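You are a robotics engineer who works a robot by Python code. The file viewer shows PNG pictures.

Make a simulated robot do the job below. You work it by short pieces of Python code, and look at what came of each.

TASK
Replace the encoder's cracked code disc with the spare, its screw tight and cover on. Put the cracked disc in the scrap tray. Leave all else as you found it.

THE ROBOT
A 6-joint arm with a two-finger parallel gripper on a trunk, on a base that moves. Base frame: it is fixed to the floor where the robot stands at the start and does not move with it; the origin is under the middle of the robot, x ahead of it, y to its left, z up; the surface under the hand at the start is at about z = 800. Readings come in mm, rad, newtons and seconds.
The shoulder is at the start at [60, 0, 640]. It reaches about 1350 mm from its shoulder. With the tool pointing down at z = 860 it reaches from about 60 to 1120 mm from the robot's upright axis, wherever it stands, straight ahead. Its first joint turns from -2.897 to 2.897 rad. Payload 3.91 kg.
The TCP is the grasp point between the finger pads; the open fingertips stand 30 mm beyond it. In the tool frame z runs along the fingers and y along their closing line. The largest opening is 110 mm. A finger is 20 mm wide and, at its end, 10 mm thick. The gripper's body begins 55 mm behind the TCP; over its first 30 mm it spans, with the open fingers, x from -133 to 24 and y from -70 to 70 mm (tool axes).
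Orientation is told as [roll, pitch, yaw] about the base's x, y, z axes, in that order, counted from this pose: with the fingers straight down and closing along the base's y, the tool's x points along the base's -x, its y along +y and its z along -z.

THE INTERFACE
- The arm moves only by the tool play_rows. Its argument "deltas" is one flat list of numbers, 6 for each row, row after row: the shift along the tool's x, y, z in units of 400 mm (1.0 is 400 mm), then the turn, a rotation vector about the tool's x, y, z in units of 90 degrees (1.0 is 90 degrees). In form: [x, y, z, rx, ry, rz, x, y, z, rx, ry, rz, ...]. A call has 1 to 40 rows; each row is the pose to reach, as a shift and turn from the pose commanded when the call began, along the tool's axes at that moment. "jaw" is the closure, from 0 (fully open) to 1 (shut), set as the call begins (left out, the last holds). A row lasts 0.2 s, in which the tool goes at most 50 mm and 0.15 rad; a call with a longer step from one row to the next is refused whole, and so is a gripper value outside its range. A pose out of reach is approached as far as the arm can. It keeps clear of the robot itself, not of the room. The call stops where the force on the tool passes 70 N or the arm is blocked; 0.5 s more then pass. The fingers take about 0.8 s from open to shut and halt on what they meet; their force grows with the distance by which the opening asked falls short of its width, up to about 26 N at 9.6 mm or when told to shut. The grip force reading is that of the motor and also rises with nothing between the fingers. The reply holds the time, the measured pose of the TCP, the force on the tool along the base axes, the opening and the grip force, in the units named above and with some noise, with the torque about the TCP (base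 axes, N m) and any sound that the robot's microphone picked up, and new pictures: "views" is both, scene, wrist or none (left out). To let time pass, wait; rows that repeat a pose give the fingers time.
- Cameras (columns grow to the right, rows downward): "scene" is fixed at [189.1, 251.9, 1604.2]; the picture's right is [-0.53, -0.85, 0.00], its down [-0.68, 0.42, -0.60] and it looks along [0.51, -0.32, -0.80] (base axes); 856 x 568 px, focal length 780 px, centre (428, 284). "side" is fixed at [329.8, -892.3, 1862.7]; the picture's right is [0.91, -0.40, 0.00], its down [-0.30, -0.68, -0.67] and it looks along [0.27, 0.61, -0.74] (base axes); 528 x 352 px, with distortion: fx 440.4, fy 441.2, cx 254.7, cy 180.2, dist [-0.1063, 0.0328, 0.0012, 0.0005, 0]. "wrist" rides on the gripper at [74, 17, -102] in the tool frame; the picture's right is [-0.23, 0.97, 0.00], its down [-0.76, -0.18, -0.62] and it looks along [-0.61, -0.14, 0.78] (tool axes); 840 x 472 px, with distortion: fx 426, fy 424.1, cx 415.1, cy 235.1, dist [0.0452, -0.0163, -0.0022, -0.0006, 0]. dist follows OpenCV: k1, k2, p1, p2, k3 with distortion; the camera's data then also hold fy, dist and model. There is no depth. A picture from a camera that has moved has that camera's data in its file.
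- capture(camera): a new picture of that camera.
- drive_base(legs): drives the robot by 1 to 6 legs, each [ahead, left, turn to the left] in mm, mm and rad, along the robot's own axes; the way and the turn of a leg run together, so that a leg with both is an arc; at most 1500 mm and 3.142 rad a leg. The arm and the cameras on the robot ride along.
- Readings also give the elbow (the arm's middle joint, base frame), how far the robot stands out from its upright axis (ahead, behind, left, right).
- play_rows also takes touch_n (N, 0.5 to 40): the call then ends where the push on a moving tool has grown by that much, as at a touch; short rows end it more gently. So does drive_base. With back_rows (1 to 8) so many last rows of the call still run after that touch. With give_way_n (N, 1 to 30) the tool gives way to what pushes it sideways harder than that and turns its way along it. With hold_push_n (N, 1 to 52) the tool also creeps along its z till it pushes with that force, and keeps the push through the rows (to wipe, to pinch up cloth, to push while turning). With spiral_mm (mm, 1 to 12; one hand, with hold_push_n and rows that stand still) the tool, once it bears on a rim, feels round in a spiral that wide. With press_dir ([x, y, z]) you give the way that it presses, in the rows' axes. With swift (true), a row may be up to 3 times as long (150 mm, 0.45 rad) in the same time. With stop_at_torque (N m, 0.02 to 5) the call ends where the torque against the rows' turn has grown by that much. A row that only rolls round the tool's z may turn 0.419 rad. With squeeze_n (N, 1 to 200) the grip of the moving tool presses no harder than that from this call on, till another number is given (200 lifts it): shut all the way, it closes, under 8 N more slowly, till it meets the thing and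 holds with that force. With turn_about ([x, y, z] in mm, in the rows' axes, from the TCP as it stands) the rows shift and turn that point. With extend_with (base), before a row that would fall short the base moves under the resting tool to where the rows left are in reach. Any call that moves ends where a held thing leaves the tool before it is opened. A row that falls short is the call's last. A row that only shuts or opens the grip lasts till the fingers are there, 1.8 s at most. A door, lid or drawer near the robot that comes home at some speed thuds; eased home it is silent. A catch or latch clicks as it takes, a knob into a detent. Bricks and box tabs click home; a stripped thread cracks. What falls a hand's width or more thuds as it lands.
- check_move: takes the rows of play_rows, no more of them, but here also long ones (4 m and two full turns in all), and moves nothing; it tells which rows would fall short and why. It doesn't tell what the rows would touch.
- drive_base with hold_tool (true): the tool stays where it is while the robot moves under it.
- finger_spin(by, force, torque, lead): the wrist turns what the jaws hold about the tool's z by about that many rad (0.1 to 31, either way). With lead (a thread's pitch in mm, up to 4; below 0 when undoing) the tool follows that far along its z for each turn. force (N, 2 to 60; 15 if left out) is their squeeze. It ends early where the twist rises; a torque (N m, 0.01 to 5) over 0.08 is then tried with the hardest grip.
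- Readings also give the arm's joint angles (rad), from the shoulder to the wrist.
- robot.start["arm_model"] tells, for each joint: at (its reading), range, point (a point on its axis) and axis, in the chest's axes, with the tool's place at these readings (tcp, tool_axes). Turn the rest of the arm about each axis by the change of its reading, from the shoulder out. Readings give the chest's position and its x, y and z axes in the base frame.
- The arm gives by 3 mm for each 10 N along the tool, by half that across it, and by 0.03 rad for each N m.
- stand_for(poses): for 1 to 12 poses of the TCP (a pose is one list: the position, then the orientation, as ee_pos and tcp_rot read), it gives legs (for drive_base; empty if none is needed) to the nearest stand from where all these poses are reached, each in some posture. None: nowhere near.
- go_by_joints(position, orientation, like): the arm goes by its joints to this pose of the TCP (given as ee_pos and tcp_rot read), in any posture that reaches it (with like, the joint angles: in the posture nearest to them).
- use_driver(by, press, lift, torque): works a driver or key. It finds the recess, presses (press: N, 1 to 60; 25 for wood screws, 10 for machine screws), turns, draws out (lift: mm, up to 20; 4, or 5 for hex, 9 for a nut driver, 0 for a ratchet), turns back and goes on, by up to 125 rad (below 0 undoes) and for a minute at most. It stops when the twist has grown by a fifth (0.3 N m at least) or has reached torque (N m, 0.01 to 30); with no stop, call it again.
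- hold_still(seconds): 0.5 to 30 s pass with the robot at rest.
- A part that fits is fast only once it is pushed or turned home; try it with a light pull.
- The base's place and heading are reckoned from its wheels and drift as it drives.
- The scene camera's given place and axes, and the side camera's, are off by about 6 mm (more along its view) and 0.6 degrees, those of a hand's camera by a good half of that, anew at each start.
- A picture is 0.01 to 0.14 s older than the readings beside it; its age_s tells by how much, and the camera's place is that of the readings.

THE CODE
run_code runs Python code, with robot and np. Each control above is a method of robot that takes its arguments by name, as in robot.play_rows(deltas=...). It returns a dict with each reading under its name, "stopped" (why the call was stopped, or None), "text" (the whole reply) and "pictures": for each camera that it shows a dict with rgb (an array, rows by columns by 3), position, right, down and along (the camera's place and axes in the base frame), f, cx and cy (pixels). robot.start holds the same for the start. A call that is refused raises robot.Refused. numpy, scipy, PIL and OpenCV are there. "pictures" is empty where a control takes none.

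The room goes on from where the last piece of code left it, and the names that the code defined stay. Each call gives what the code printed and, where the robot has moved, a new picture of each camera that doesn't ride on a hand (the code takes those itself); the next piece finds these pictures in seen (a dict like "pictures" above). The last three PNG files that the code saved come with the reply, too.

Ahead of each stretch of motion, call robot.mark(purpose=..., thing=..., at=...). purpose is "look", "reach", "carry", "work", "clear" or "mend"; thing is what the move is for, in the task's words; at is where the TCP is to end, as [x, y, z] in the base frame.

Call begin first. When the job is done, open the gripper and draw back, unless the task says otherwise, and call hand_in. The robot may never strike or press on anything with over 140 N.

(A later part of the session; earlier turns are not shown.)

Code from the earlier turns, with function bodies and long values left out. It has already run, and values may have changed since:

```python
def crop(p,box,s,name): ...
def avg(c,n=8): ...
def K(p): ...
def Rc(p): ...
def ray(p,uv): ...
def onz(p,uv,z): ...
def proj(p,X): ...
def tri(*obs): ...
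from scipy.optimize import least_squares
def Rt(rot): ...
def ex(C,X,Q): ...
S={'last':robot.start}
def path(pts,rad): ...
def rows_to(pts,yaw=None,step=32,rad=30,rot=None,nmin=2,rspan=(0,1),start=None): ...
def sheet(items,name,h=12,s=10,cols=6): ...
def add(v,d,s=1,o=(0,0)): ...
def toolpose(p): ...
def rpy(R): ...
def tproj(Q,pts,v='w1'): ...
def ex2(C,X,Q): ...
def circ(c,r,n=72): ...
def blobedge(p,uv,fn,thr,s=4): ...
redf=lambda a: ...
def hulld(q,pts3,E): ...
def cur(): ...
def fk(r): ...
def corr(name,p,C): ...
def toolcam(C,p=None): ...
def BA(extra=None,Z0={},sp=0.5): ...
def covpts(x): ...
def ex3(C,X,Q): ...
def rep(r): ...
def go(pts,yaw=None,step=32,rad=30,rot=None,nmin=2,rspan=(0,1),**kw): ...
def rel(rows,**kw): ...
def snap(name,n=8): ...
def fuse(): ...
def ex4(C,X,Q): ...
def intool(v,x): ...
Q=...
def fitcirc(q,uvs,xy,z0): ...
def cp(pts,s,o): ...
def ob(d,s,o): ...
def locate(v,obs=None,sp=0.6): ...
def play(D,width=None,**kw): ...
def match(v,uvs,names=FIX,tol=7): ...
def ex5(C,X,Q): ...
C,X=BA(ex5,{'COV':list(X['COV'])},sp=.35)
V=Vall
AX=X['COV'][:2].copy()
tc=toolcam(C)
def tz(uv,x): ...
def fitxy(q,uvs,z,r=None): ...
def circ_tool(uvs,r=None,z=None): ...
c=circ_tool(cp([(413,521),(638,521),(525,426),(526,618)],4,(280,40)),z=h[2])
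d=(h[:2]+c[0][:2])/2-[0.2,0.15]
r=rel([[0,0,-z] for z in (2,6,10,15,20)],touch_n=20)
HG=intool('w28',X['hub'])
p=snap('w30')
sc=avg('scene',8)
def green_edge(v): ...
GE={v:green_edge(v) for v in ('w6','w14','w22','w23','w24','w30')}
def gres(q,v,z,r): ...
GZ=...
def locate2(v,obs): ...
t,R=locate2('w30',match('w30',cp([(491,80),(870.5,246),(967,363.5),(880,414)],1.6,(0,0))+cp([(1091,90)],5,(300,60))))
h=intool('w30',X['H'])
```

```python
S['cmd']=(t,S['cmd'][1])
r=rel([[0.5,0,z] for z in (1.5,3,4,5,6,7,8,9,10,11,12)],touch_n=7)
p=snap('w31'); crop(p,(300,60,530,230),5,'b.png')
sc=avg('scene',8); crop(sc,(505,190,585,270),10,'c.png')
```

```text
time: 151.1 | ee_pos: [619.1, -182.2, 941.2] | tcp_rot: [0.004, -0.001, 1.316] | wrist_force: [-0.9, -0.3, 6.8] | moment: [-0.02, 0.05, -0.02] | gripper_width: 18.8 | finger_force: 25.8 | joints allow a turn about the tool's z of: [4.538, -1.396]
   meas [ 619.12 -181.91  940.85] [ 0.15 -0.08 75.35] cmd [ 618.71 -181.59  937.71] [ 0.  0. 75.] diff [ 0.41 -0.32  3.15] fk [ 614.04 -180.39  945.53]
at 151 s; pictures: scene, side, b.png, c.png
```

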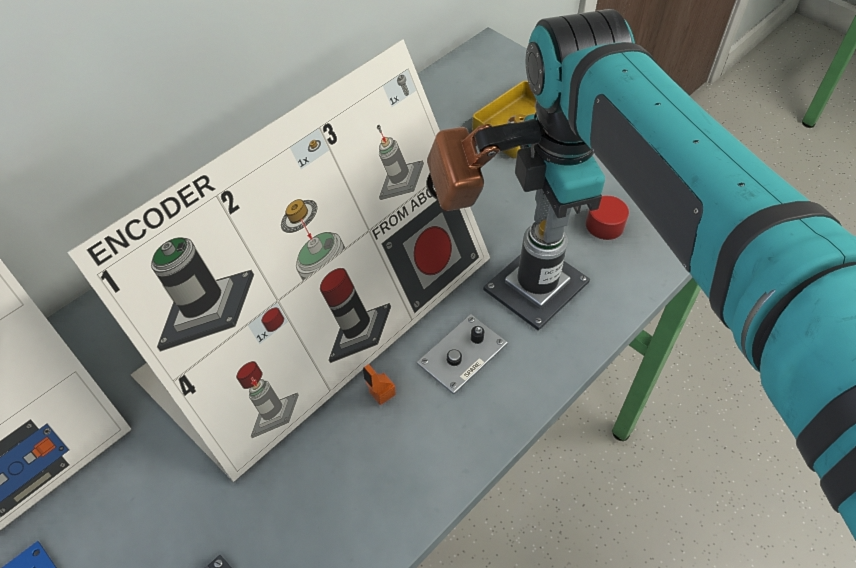

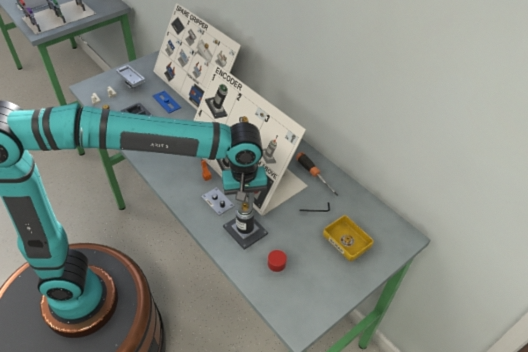

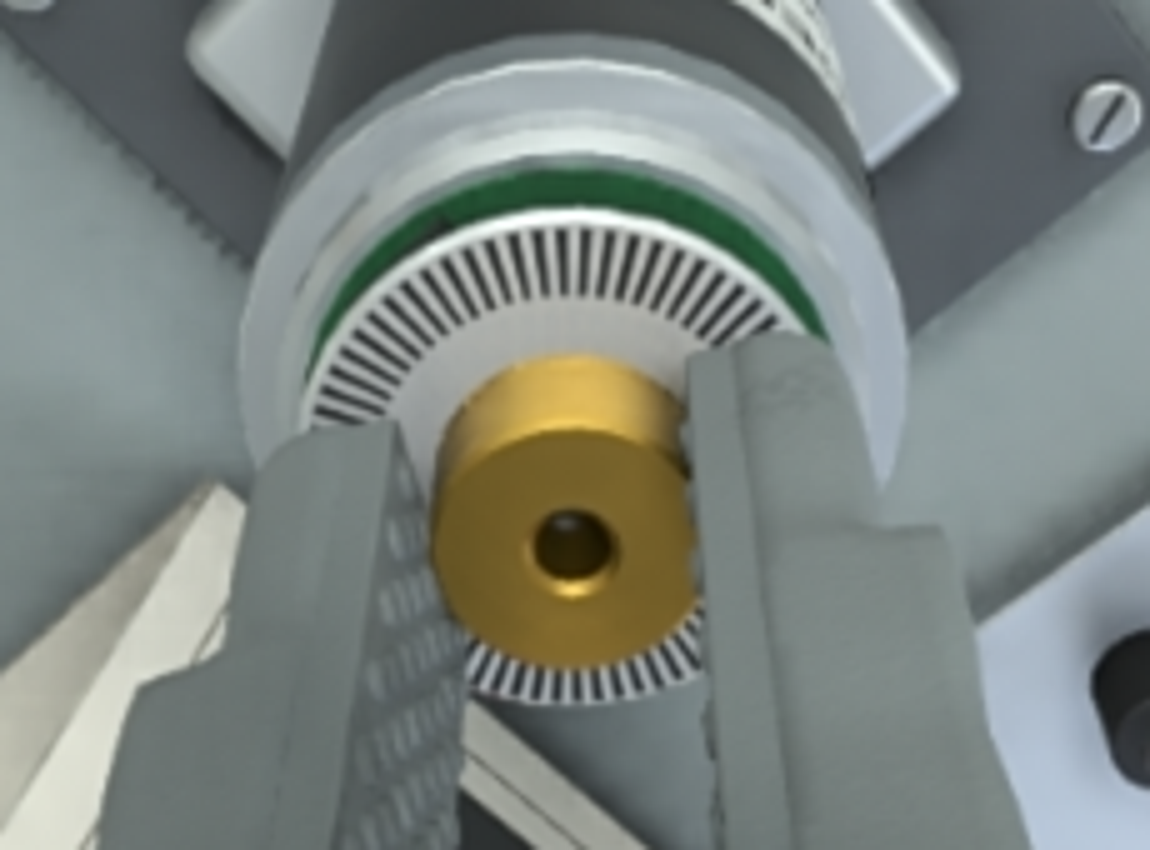

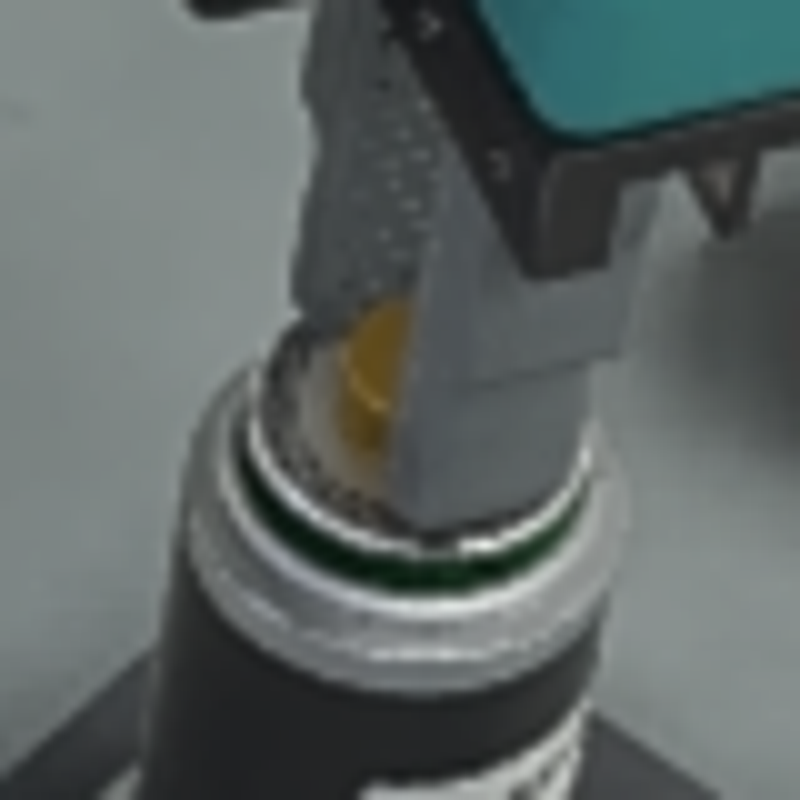

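```python
t,R=locate2('w31',match('w31',cp([(1107,116)],5,(300,60)))); print('hub top now',t+R@HG)
S['cmd'][0][2]=938.4
robot.mark(purpose='clear',thing='spare code disc',at=[618.7,-181.6,962])
rel([[0,0,-2],[0,0,-2.5],[0,0,-10],[0,0,-24]],width=30)
p=snap('w32'); crop(p,(330,50,500,220),6,'a.png')
robot.mark(purpose='reach',thing='disc screw',at=[589.7,-70.7,851])
go([[616,-172,982],[589.7,-70.7,982],[589.7,-70.7,858]],width=15,rad=45,step=30)
p=snap('w33'); crop(p,(310,50,530,230),5,'b.png')
```

```text
w31 tcp [ 619.11 -181.23  940.88] [ 0.13 -0.07 75.37] res 1.104704698248895
hub top now [ 619.27 -180.4   914.19]
time: 152.4 | ee_pos: [619.4, -181.2, 960.2] | tcp_rot: [0.004, -0.001, 1.314] | wrist_force: [0.9, 0.3, -0.1] | moment: [-0.01, 0.0, 0.0] | gripper_width: 29.6 | finger_force: 0.0 | joints allow a turn about the tool's z of: [4.538, -1.396]
   meas [ 619.61 -181.15  961.06] [ 0.16 -0.05 75.33] cmd [ 618.71 -181.59  962.4 ] [ 0.  0. 75.] diff [ 0.89  0.44 -1.34] fk [ 614.6  -180.16  965.24]
time: 155.0 | ee_pos: [588.8, -70.9, 857.1] | tcp_rot: [-0.002, 0.002, 1.313] | wrist_force: [0.0, -0.3, -0.1] | moment: [-0.03, -0.05, -0.01] | gripper_width: 14.8 | finger_force: 0.0 | joints allow a turn about the tool's z of: [4.363, -1.571]
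   meas [588.59 -70.83 857.42] [-0.13  0.06 75.22] cmd [589.7 -70.7 858. ] [ 0.  0. 75.] diff [-1.11 -0.13 -0.58] fk [585.22 -70.69 861.5 ]
at 155 s; pictures: scene, side, a.png, b.png
```

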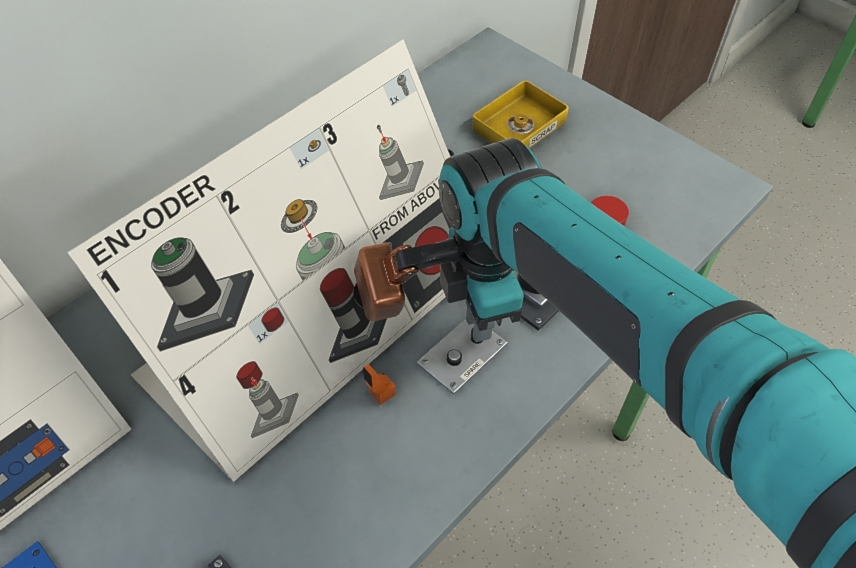

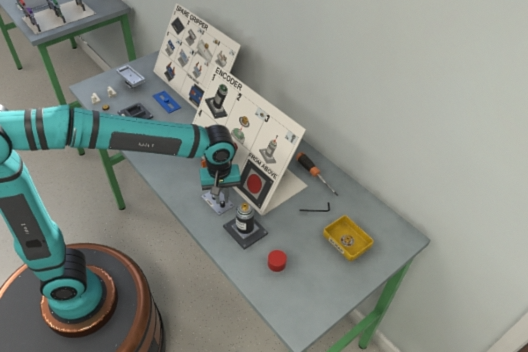

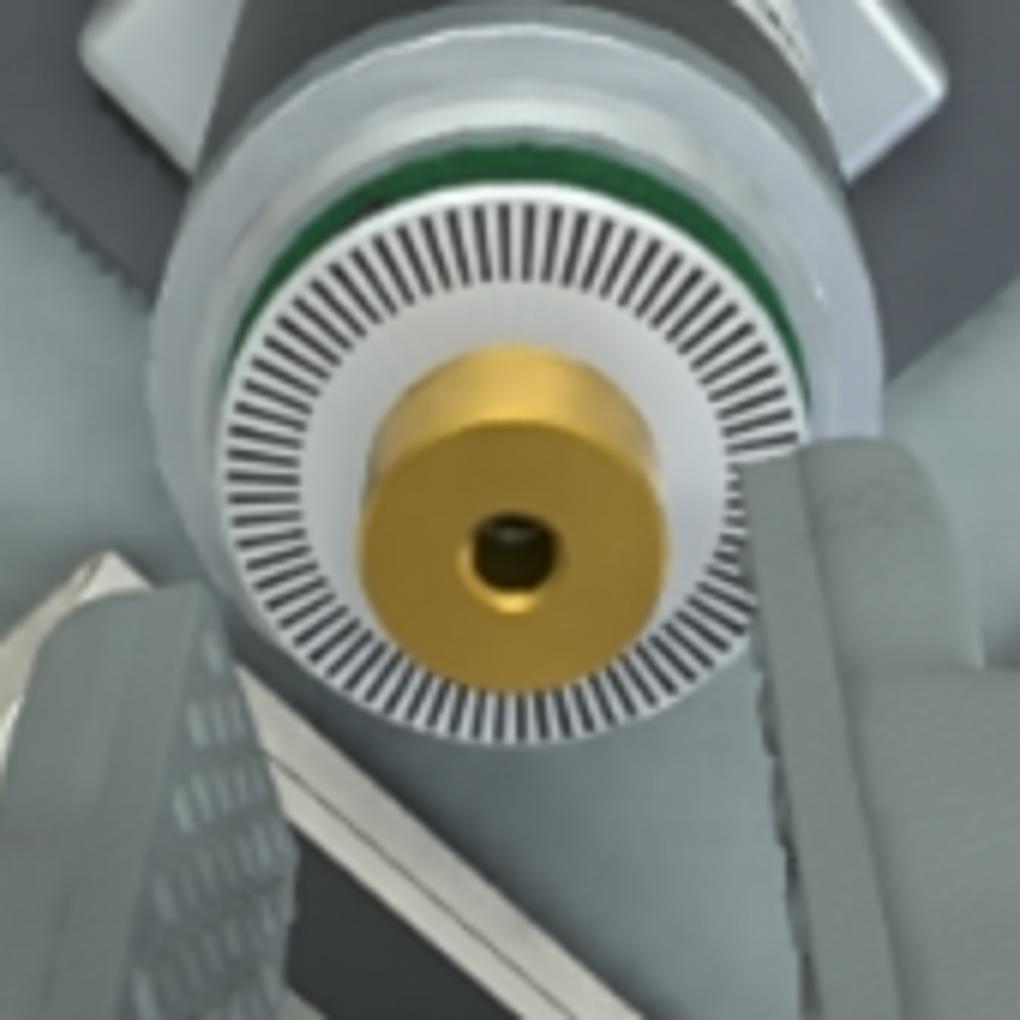

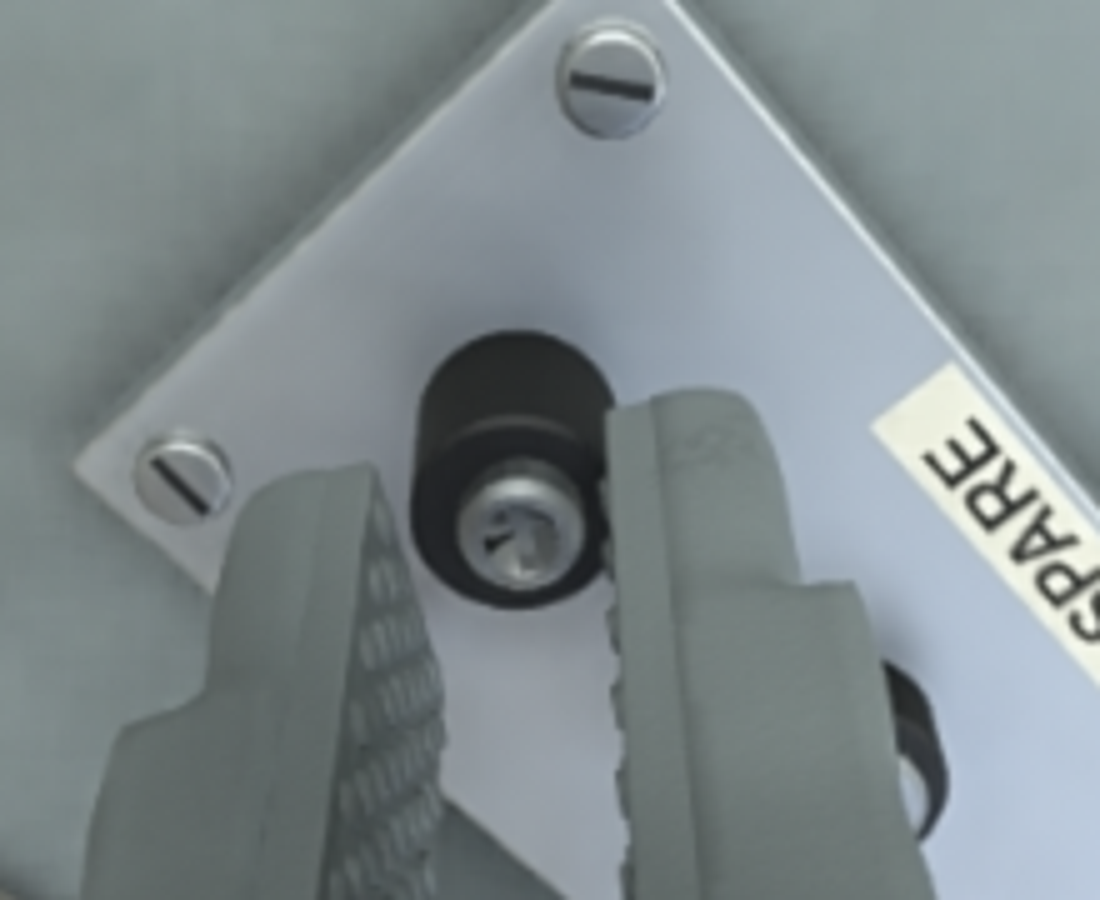

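```python
t,R=locate('w33',match('w33',cp([(612,86),(181,485)],5,(310,50))))
h=intool('w33',X['post']); c=circ_tool(cp([(410,513),(518,416),(517,610)],5,(310,50)),z=h[2]); c2=circ_tool(cp([(457,530),(586,530),(521,592)],5,(310,50)),z=h[2]-2.9)
print(h,c,c2); assert np.abs(c2[0][:2]).max()<2 and 38<h[2]<41
S['cmd']=(t,S['cmd'][1]); d=c2[0][:2]; dz=h[2]-32.9
r=rel([[d[0],d[1],dz*k] for k in (.4,.75,.92,1)],touch_n=2.5)
if r['stopped']: rel([[0,0,-.7]])
r=rel([[0,0,0]],width=0,squeeze_n=22)
p=snap('w34'); crop(p,(330,60,500,230),6,'a.png')
assert 7<r['gripper_width']<10
robot.mark(purpose='carry',thing='disc screw',at=[619,-180.8,950.5])
r=rel([[0,0,-z] for z in (2,6,11,16,20)],touch_n=8)
p=snap('w35'); crop(p,(330,60,500,230),6,'b.png')
```

```text
w33 tcp [589.22 -70.94 856.58] [-0.14  0.07 75.22] tips [589.28 -71.   824.18] res [-0.52  0.25  0.49 -0.35]
[-0.48 -0.31 38.67] (array([-0.14, -0.23,  7.94]), array([0., 0., 0.])) (array([-0.23,  0.06,  4.71]), array([0., 0., 0.]))
time: 156.2 | ee_pos: [589.8, -70.7, 852.2] | tcp_rot: [-0.002, 0.002, 1.313] | wrist_force: [0.9, 0.7, -0.4] | moment: [0.01, 0.0, 0.02] | gripper_width: 14.8 | finger_force: 0.0 | joints allow a turn about the tool's z of: [4.363, -1.571]
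   meas [589.8  -70.4  851.64] [-0.16  0.05 75.25] cmd [589.22 -70.7  850.81] [ 0.  0. 75.] diff [0.59 0.3  0.84] fk [585.7  -70.75 855.73]
time: 157.4 | ee_pos: [590.0, -70.7, 852.2] | tcp_rot: [-0.001, 0.002, 1.313] | wrist_force: [-1.5, 0.6, 1.9] | mean force: [0.07, 0.23, 0.45] | moment: [0.03, 0.02, 0.01] | gripper_width: 8.3 | finger_force: 20.4 | joints allow a turn about the tool's z of: [4.363, -1.571]
   meas [589.96 -70.65 851.98] [-0.02  0.07 75.25] cmd [589.22 -70.7  850.81] [ 0.  0. 75.] diff [0.75 0.06 1.18] fk [585.56 -70.35 855.19]
time: 158.9 | ee_pos: [590.2, -69.8, 869.8] | tcp_rot: [0.0, 0.002, 1.313] | wrist_force: [-0.4, -0.7, -0.6] | moment: [0.0, 0.0, 0.02] | gripper_width: 8.3 | finger_force: 20.5 | joints allow a turn about the tool's z of: [4.363, -1.571]
   meas [589.74 -69.58 870.72] [ 0.03  0.08 75.28] cmd [589.22 -70.7  870.81] [ 0.  0. 75.] diff [ 0.53  1.12 -0.09] fk [585.82 -69.31 875.17]
at 159 s; pictures: scene, side, a.png, b.png
```

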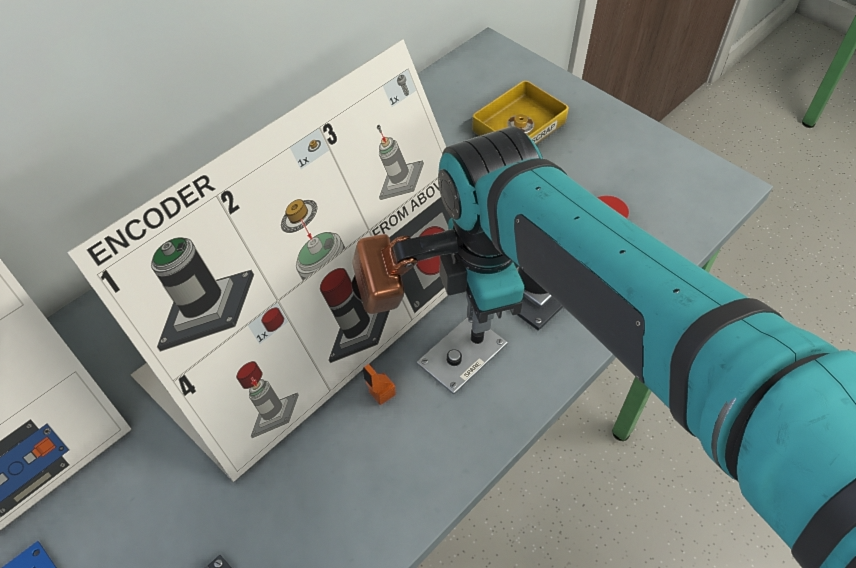

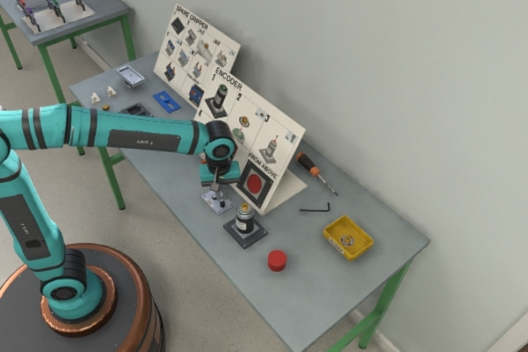

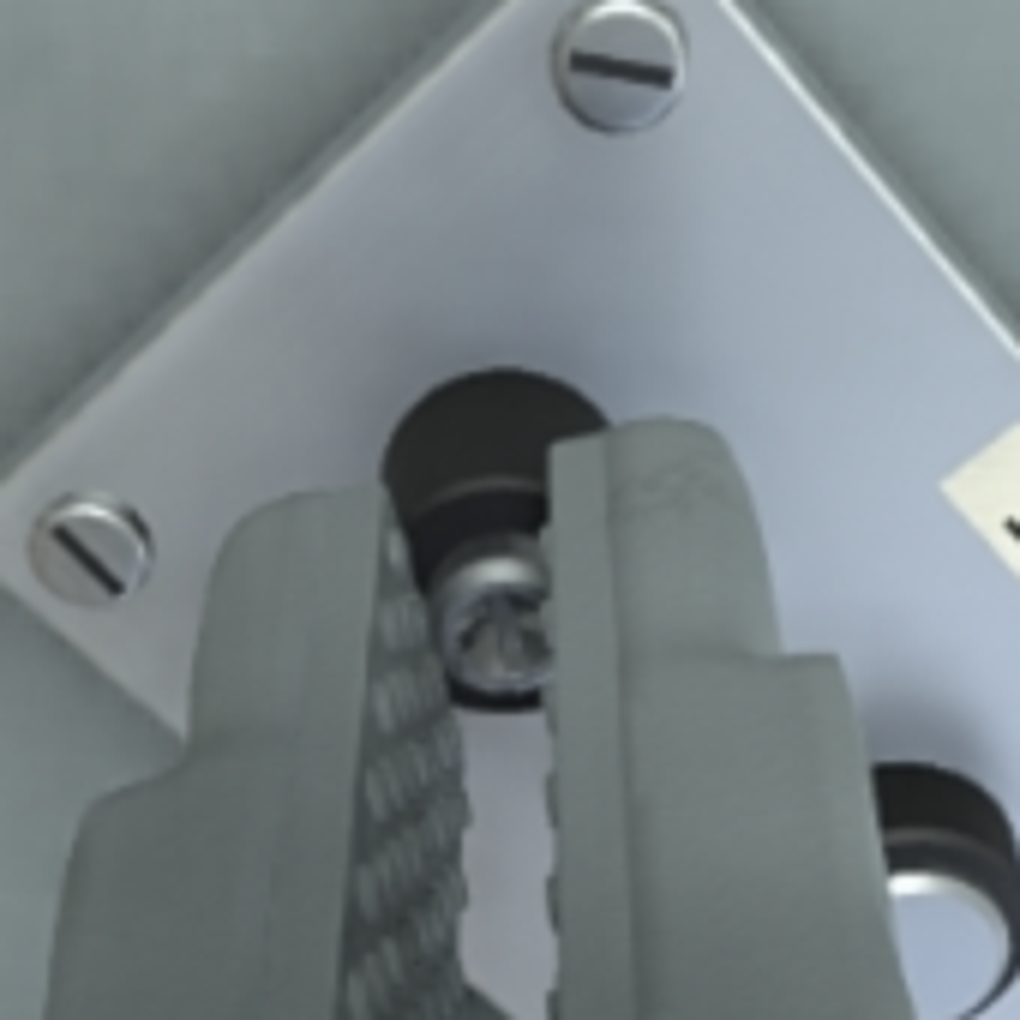

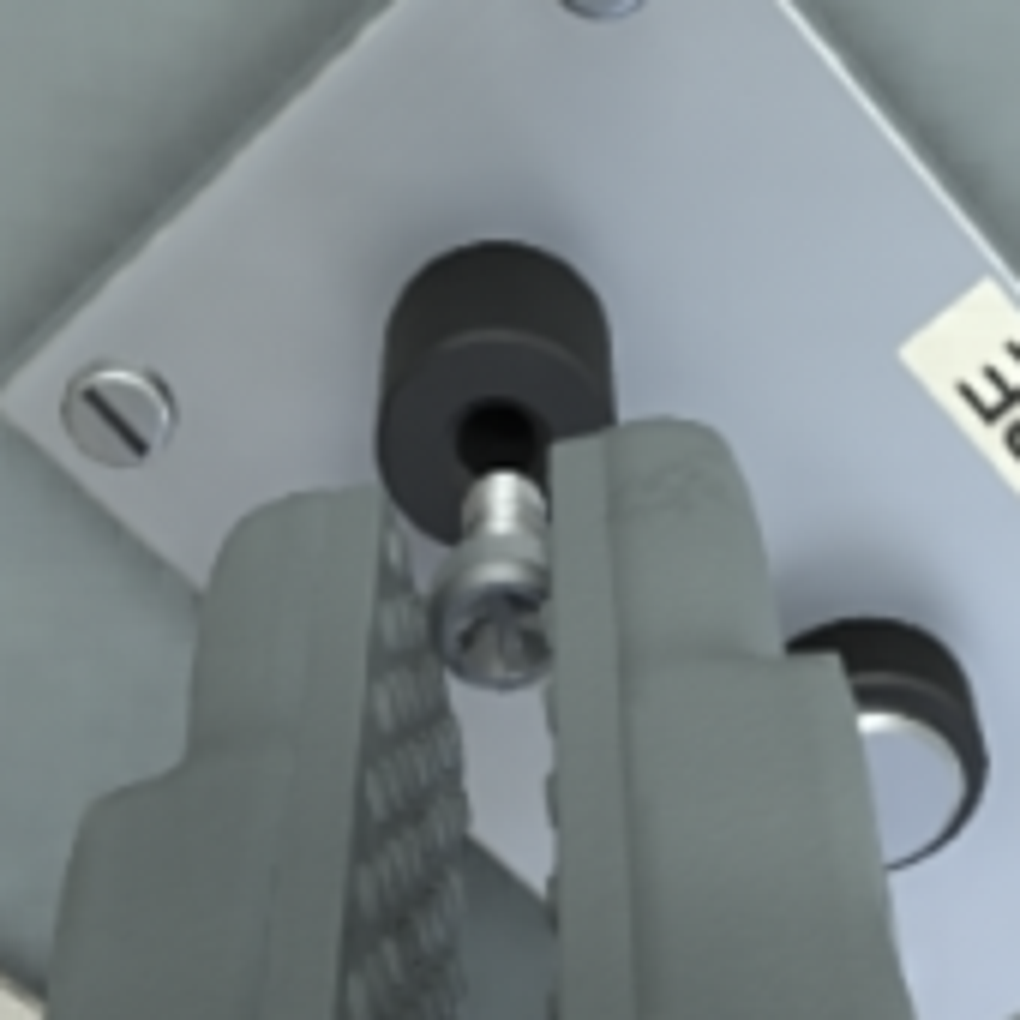

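```python
t,R=locate('w34',match('w34',cp([(621,69),(88,559)],6,(330,60)))); SG=intool('w34',X['post']); print('post in tool at grip',SG)
go([[589.4,-70.7,988],[618.9,-181,988],[618.9,-181,964.5]],yaw=125,rad=36,step=28,rspan=(.3,.92))
p=snap('w36'); crop(p,(330,60,500,230),6,'b.png'); crop(p,(0,0,840,472),1.6,'a.png')
```

```text
w34 tcp [589.7  -70.75 850.77] [ 0.    0.09 75.26] tips [589.69 -70.8  818.37] res [-0.48  0.27  0.57 -0.46]
post in tool at grip [-0.17  0.02 32.86]
time: 161.9 | ee_pos: [620.3, -180.7, 964.7] | tcp_rot: [0.001, -0.001, 2.185] | wrist_force: [-0.7, 0.3, -0.1] | moment: [0.01, -0.01, 0.02] | gripper_width: 8.3 | finger_force: 20.0 | joints allow a turn about the tool's z of: [5.411, -0.524]
   meas [ 619.95 -181.6   964.51] [  0.08  -0.08 125.22] cmd [ 618.9 -181.   964.5] [  0.   0. 125.] diff [ 1.05 -0.6   0.01] fk [ 615.22 -179.49  969.06]
at 162 s; pictures: scene, side, b.png, a.png
```

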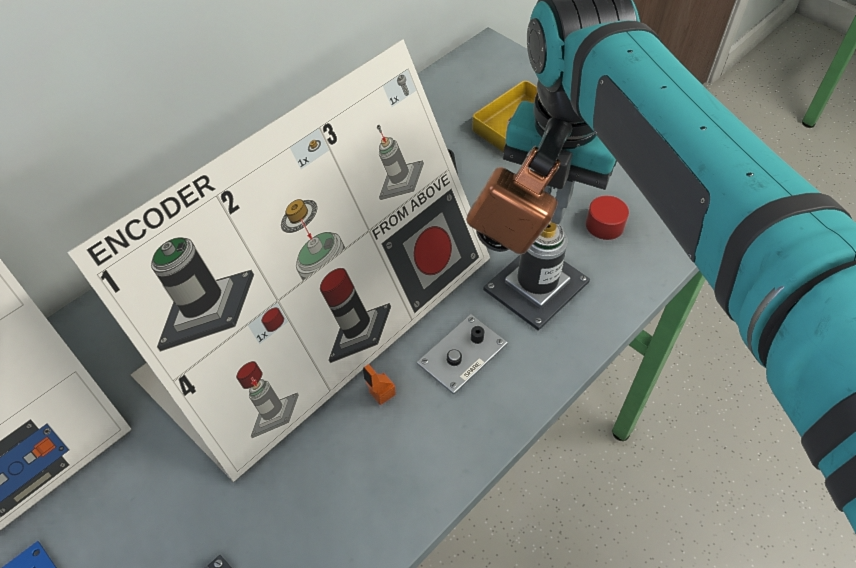

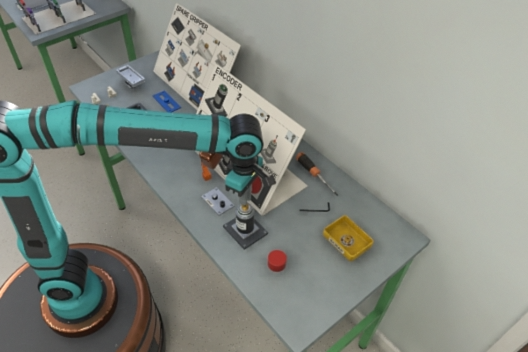

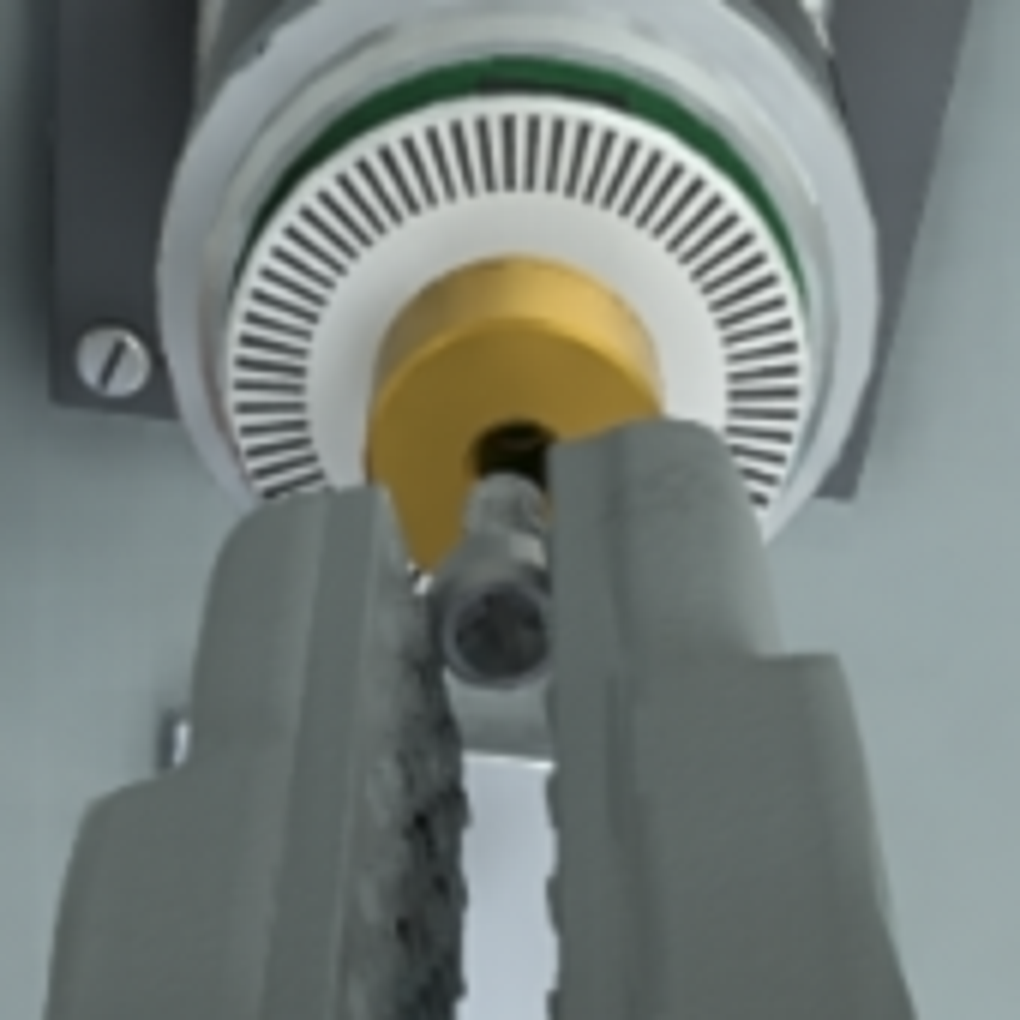

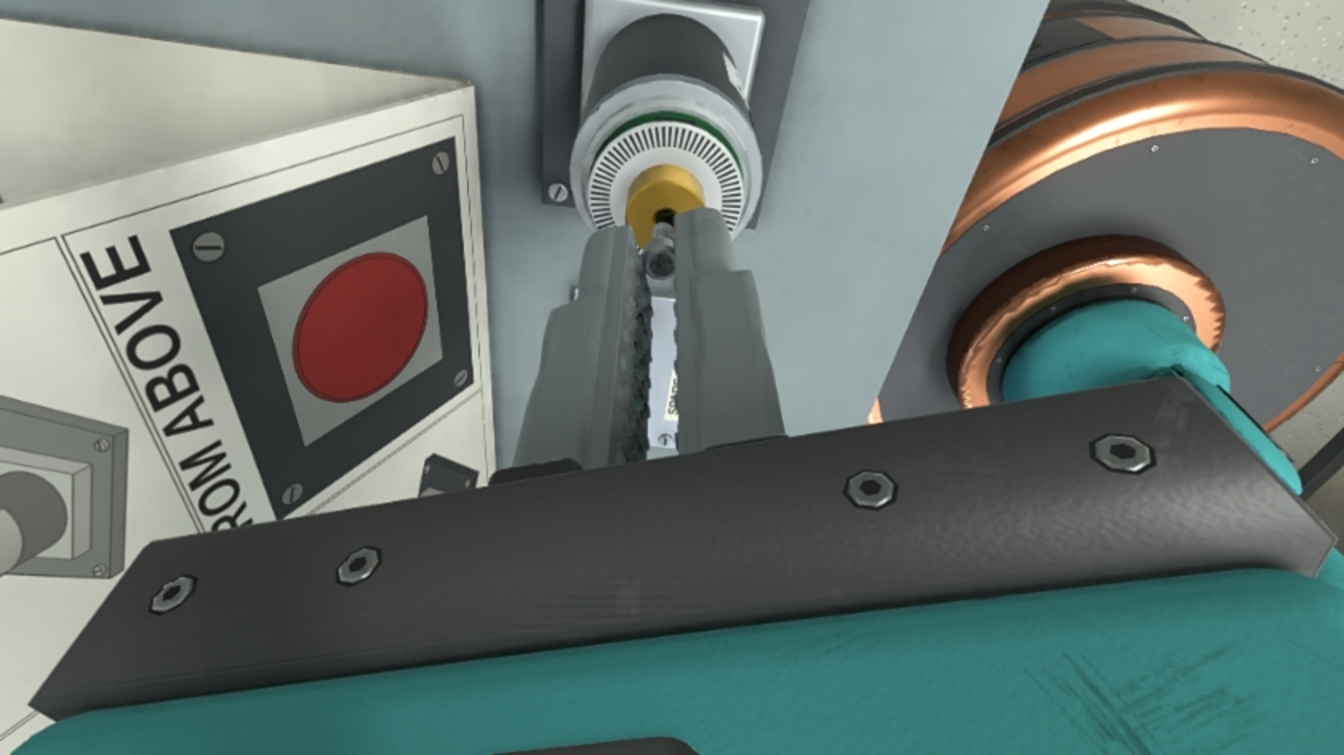

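```python
t,R=locate2('w36',match('w36',cp([(440.5,163),(208,247),(292,494),(460.5,378)],1.6,(0,0))+cp([(113,362)],6,(330,60))))
h=intool('w36',X['H']); c=circ_tool(cp([(364,455),(516,318),(660,412),(400,366)],6,(330,60)),z=h[2]); print(h,c)
assert np.abs(h[:2]).max()<2 and 48<h[2]<52
S['cmd']=(t,S['cmd'][1]); d=h[:2]-[SG[0],0.2]; dz=h[2]-SG[2]-3.3; print(d,dz)
r=rel([[d[0],d[1],z] for z in [1,3,4.5,6,8,10]+list(np.arange(dz-2,dz+2.6,.75))],touch_n=3)
p=snap('w37'); crop(p,(330,70,500,240),6,'b.png')
```

```text
w36 tcp [ 619.69 -180.37  964.82] [  0.06  -0.1  125.2 ] res 0.7906031635096156
[ 0.04  0.82 50.32] (array([0.35, 0.81, 9.88]), array([-0.02, -0.03,  0.01,  0.05]))
[0.21 0.62] 14.164016099880097
time: 164.8 | ee_pos: [619.3, -181.0, 949.7] | tcp_rot: [0.002, -0.002, 2.183] | wrist_force: [-0.9, 0.3, 1.1] | moment: [-0.01, 0.01, -0.04] | gripper_width: 8.3 | finger_force: 20.1 | joints allow a turn about the tool's z of: [5.411, -0.524] | stopped in row 12: the force on the tool changed by as much as was asked; the commanded pose now lies on the row's line, as far along as the tool got
   meas [ 619.07 -181.38  950.39] [  0.15  -0.11 125.14] cmd [ 619.3  -180.91  948.16] [  0.   0. 125.] diff [-0.23 -0.48  2.24] fk [ 614.27 -179.6   955.39]
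   STOP: stopped in row 12: the force on the tool changed by as much as was asked; the commanded pose now lies on the row's line, as far along as the tool got
at 165 s; pictures: scene, side, b.png
```

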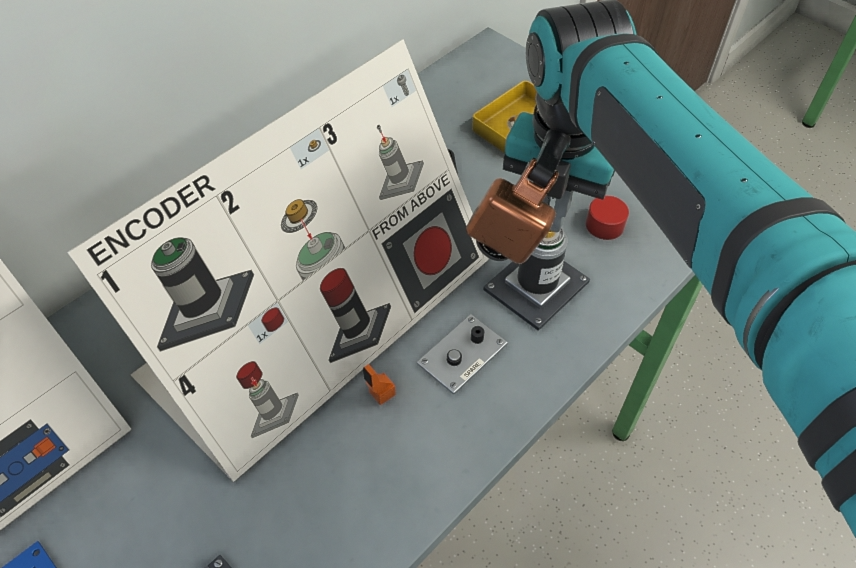

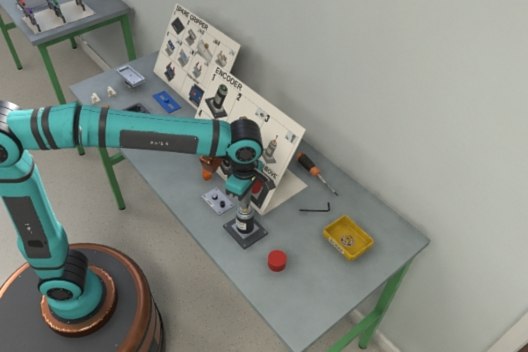

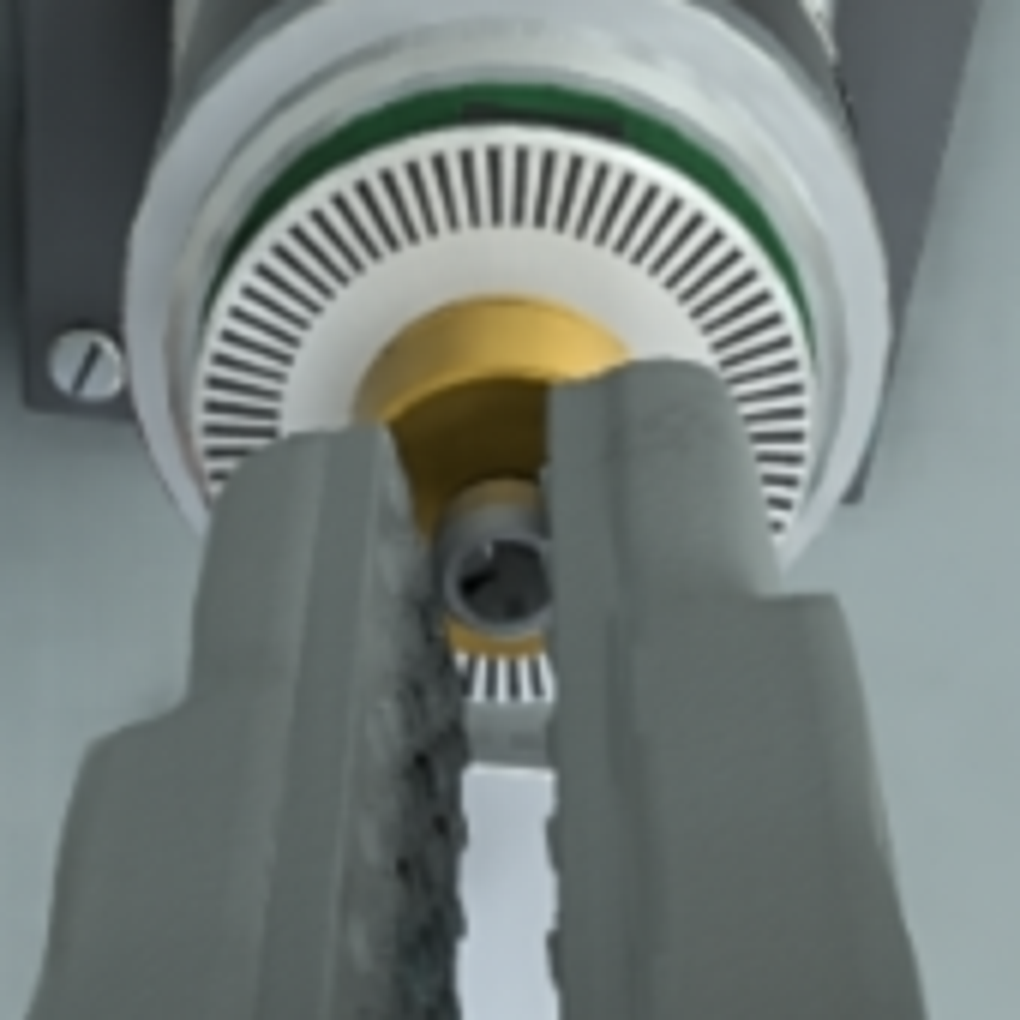

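```python
robot.mark(purpose='work',thing='disc screw',at=[619,-180.8,947.5])
r=rep(robot.finger_spin(by=31,force=20,torque=0.2,lead=0.68)); print(r['joint angles'])
p=snap('w38'); crop(p,(330,70,500,240),6,'b.png'); crop(p,(0,0,840,472),1.6,'c.png')
sc=avg('scene',8); crop(sc,(505,190,585,270),10,'a.png')
```

```text
time: 230.2 | ee_pos: [619.1, -180.5, 947.1] | tcp_rot: [0.008, 0.005, -0.186] | wrist_force: [0.1, -0.3, -0.2] | mean force: [0.19, 0.36, 0.23] | moment: [0.02, -0.02, -0.03] | gripper_width: 15.5 | finger_force: 0.1 | fingers rolled: 27.157 | strokes: 11 | stopped: it turns too hard, or the strokes slip, at about 0.12 N m
   meas [ 619.29 -181.1   947.8 ] [  0.48   0.28 -10.64] cmd [ 619.3  -180.91  950.39] [  0.   0. 125.] diff [-0.02 -0.19 -2.6 ] fk [ 614.09 -179.86  952.06]
[0.316, -0.007, 0.0, 1.805, 0.009, 1.347, -0.133]
at 230 s; pictures: scene, side, b.png, c.png, a.png
```

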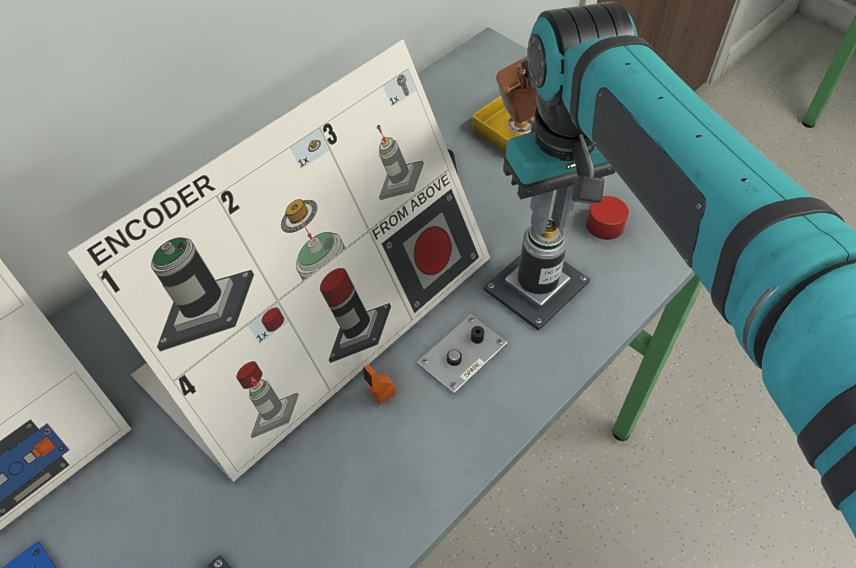

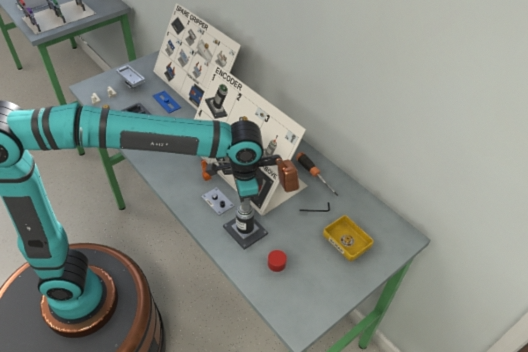

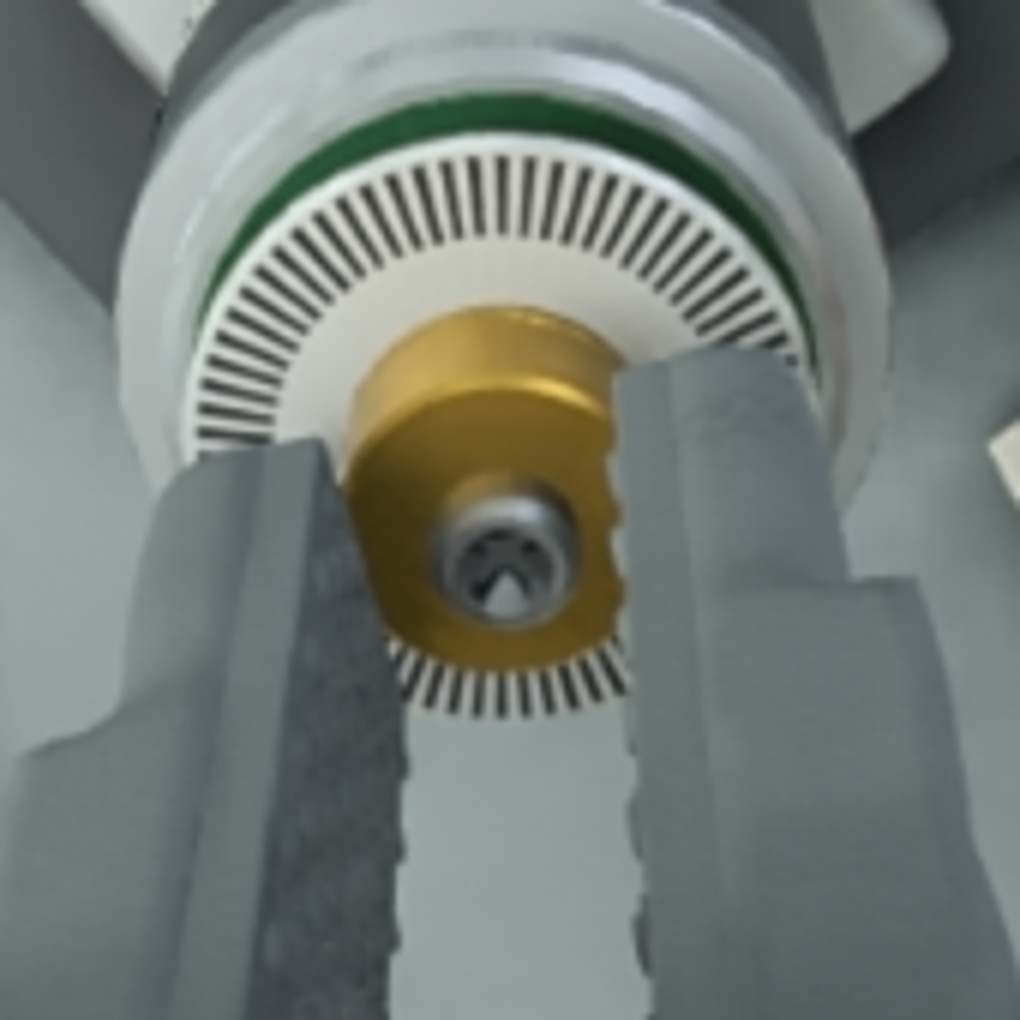

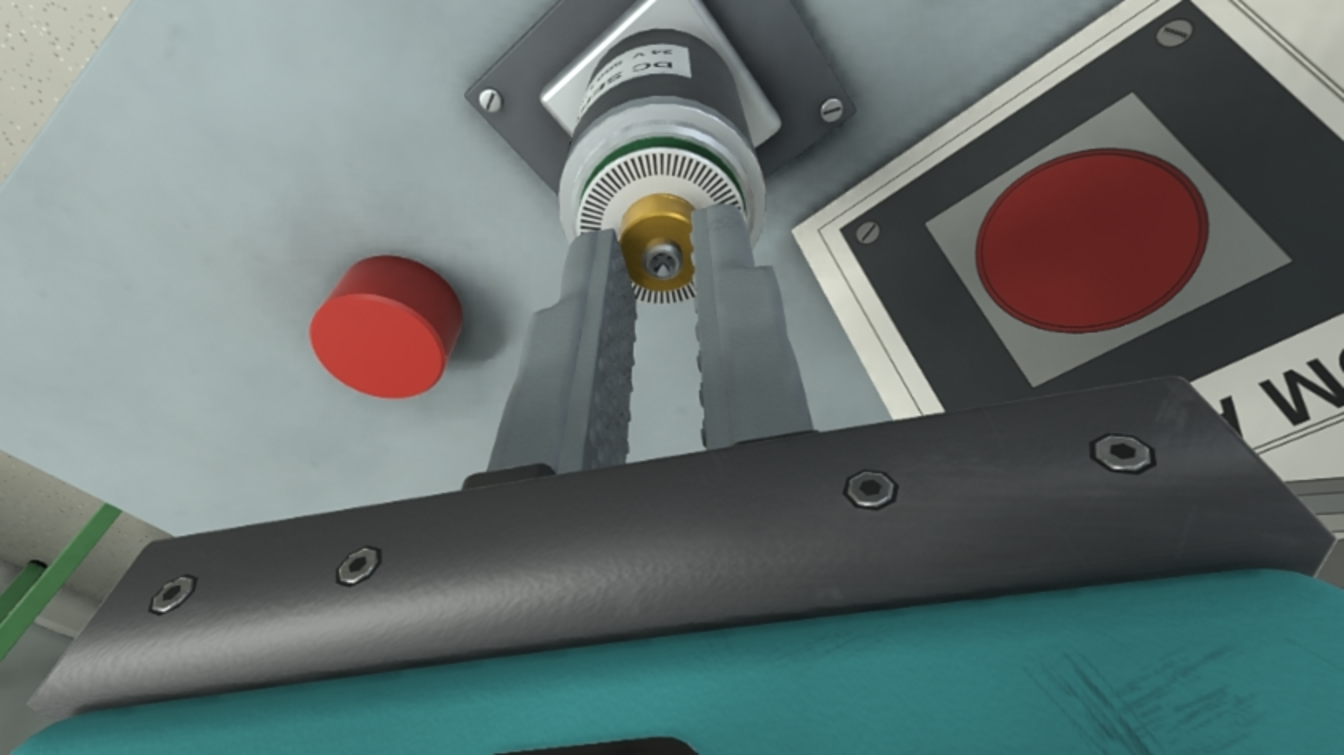

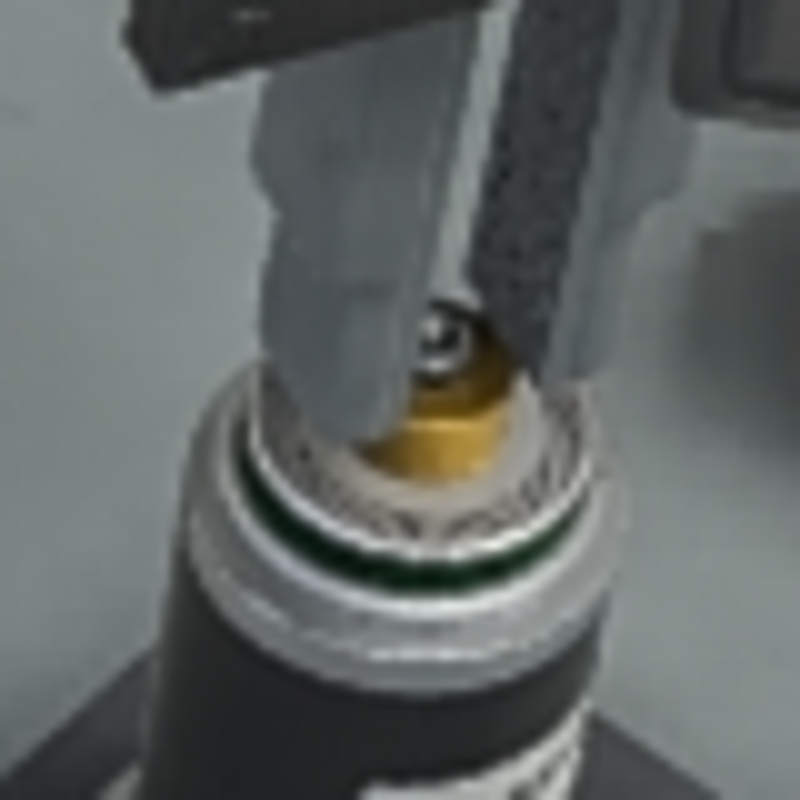

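```python
t,R=locate2('w38',match('w38',cp([(490,100),(832,110),(868,232.5),(1175,33)],1.6,(0,0))))
print('head',fitcirc(Q['w38'],cp([(431,555),(578,555),(504,631)],6,(330,70)),AX,919),'hub',fitcirc(Q['w38'],cp([(503,387),(505,673),(346,500)],6,(330,70)),AX,915))
S['cmd']=(t,R)
r=rel([[0,0,0]]*5+[[0,0,0,0,0,a] for a in (3,7,11,15,18,20.6)],width=0,squeeze_n=200,stop_at_torque=0.25)
p=snap('w39'); crop(p,(330,70,500,240),6,'b.png')
```

```text
w38 tcp [ 619.35 -181.2   947.38] [  0.43   0.31 -10.61] res 0.8313787083982049
head (array([917.92,   4.36]), array([-0.07,  0.07, -0.  ])) hub (array([914.18,   9.55]), array([-0.03, -0.02,  0.04]))
time: 233.3 | ee_pos: [618.9, -180.4, 947.4] | tcp_rot: [0.008, 0.004, -0.546] | wrist_force: [-0.8, -0.1, 1.3] | moment: [-0.01, 0.01, 0.01] | gripper_width: 7.1 | finger_force: 25.8 | joints allow a turn about the tool's z of: [2.793, -3.142]
   meas [ 619.54 -180.84  947.42] [  0.46   0.2  -31.27] cmd [ 619.35 -181.2   947.38] [  0.29   0.44 -31.21] diff [0.2  0.35 0.04] fk [ 613.49 -180.69  952.68]
at 233 s; pictures: scene, side, b.png
```

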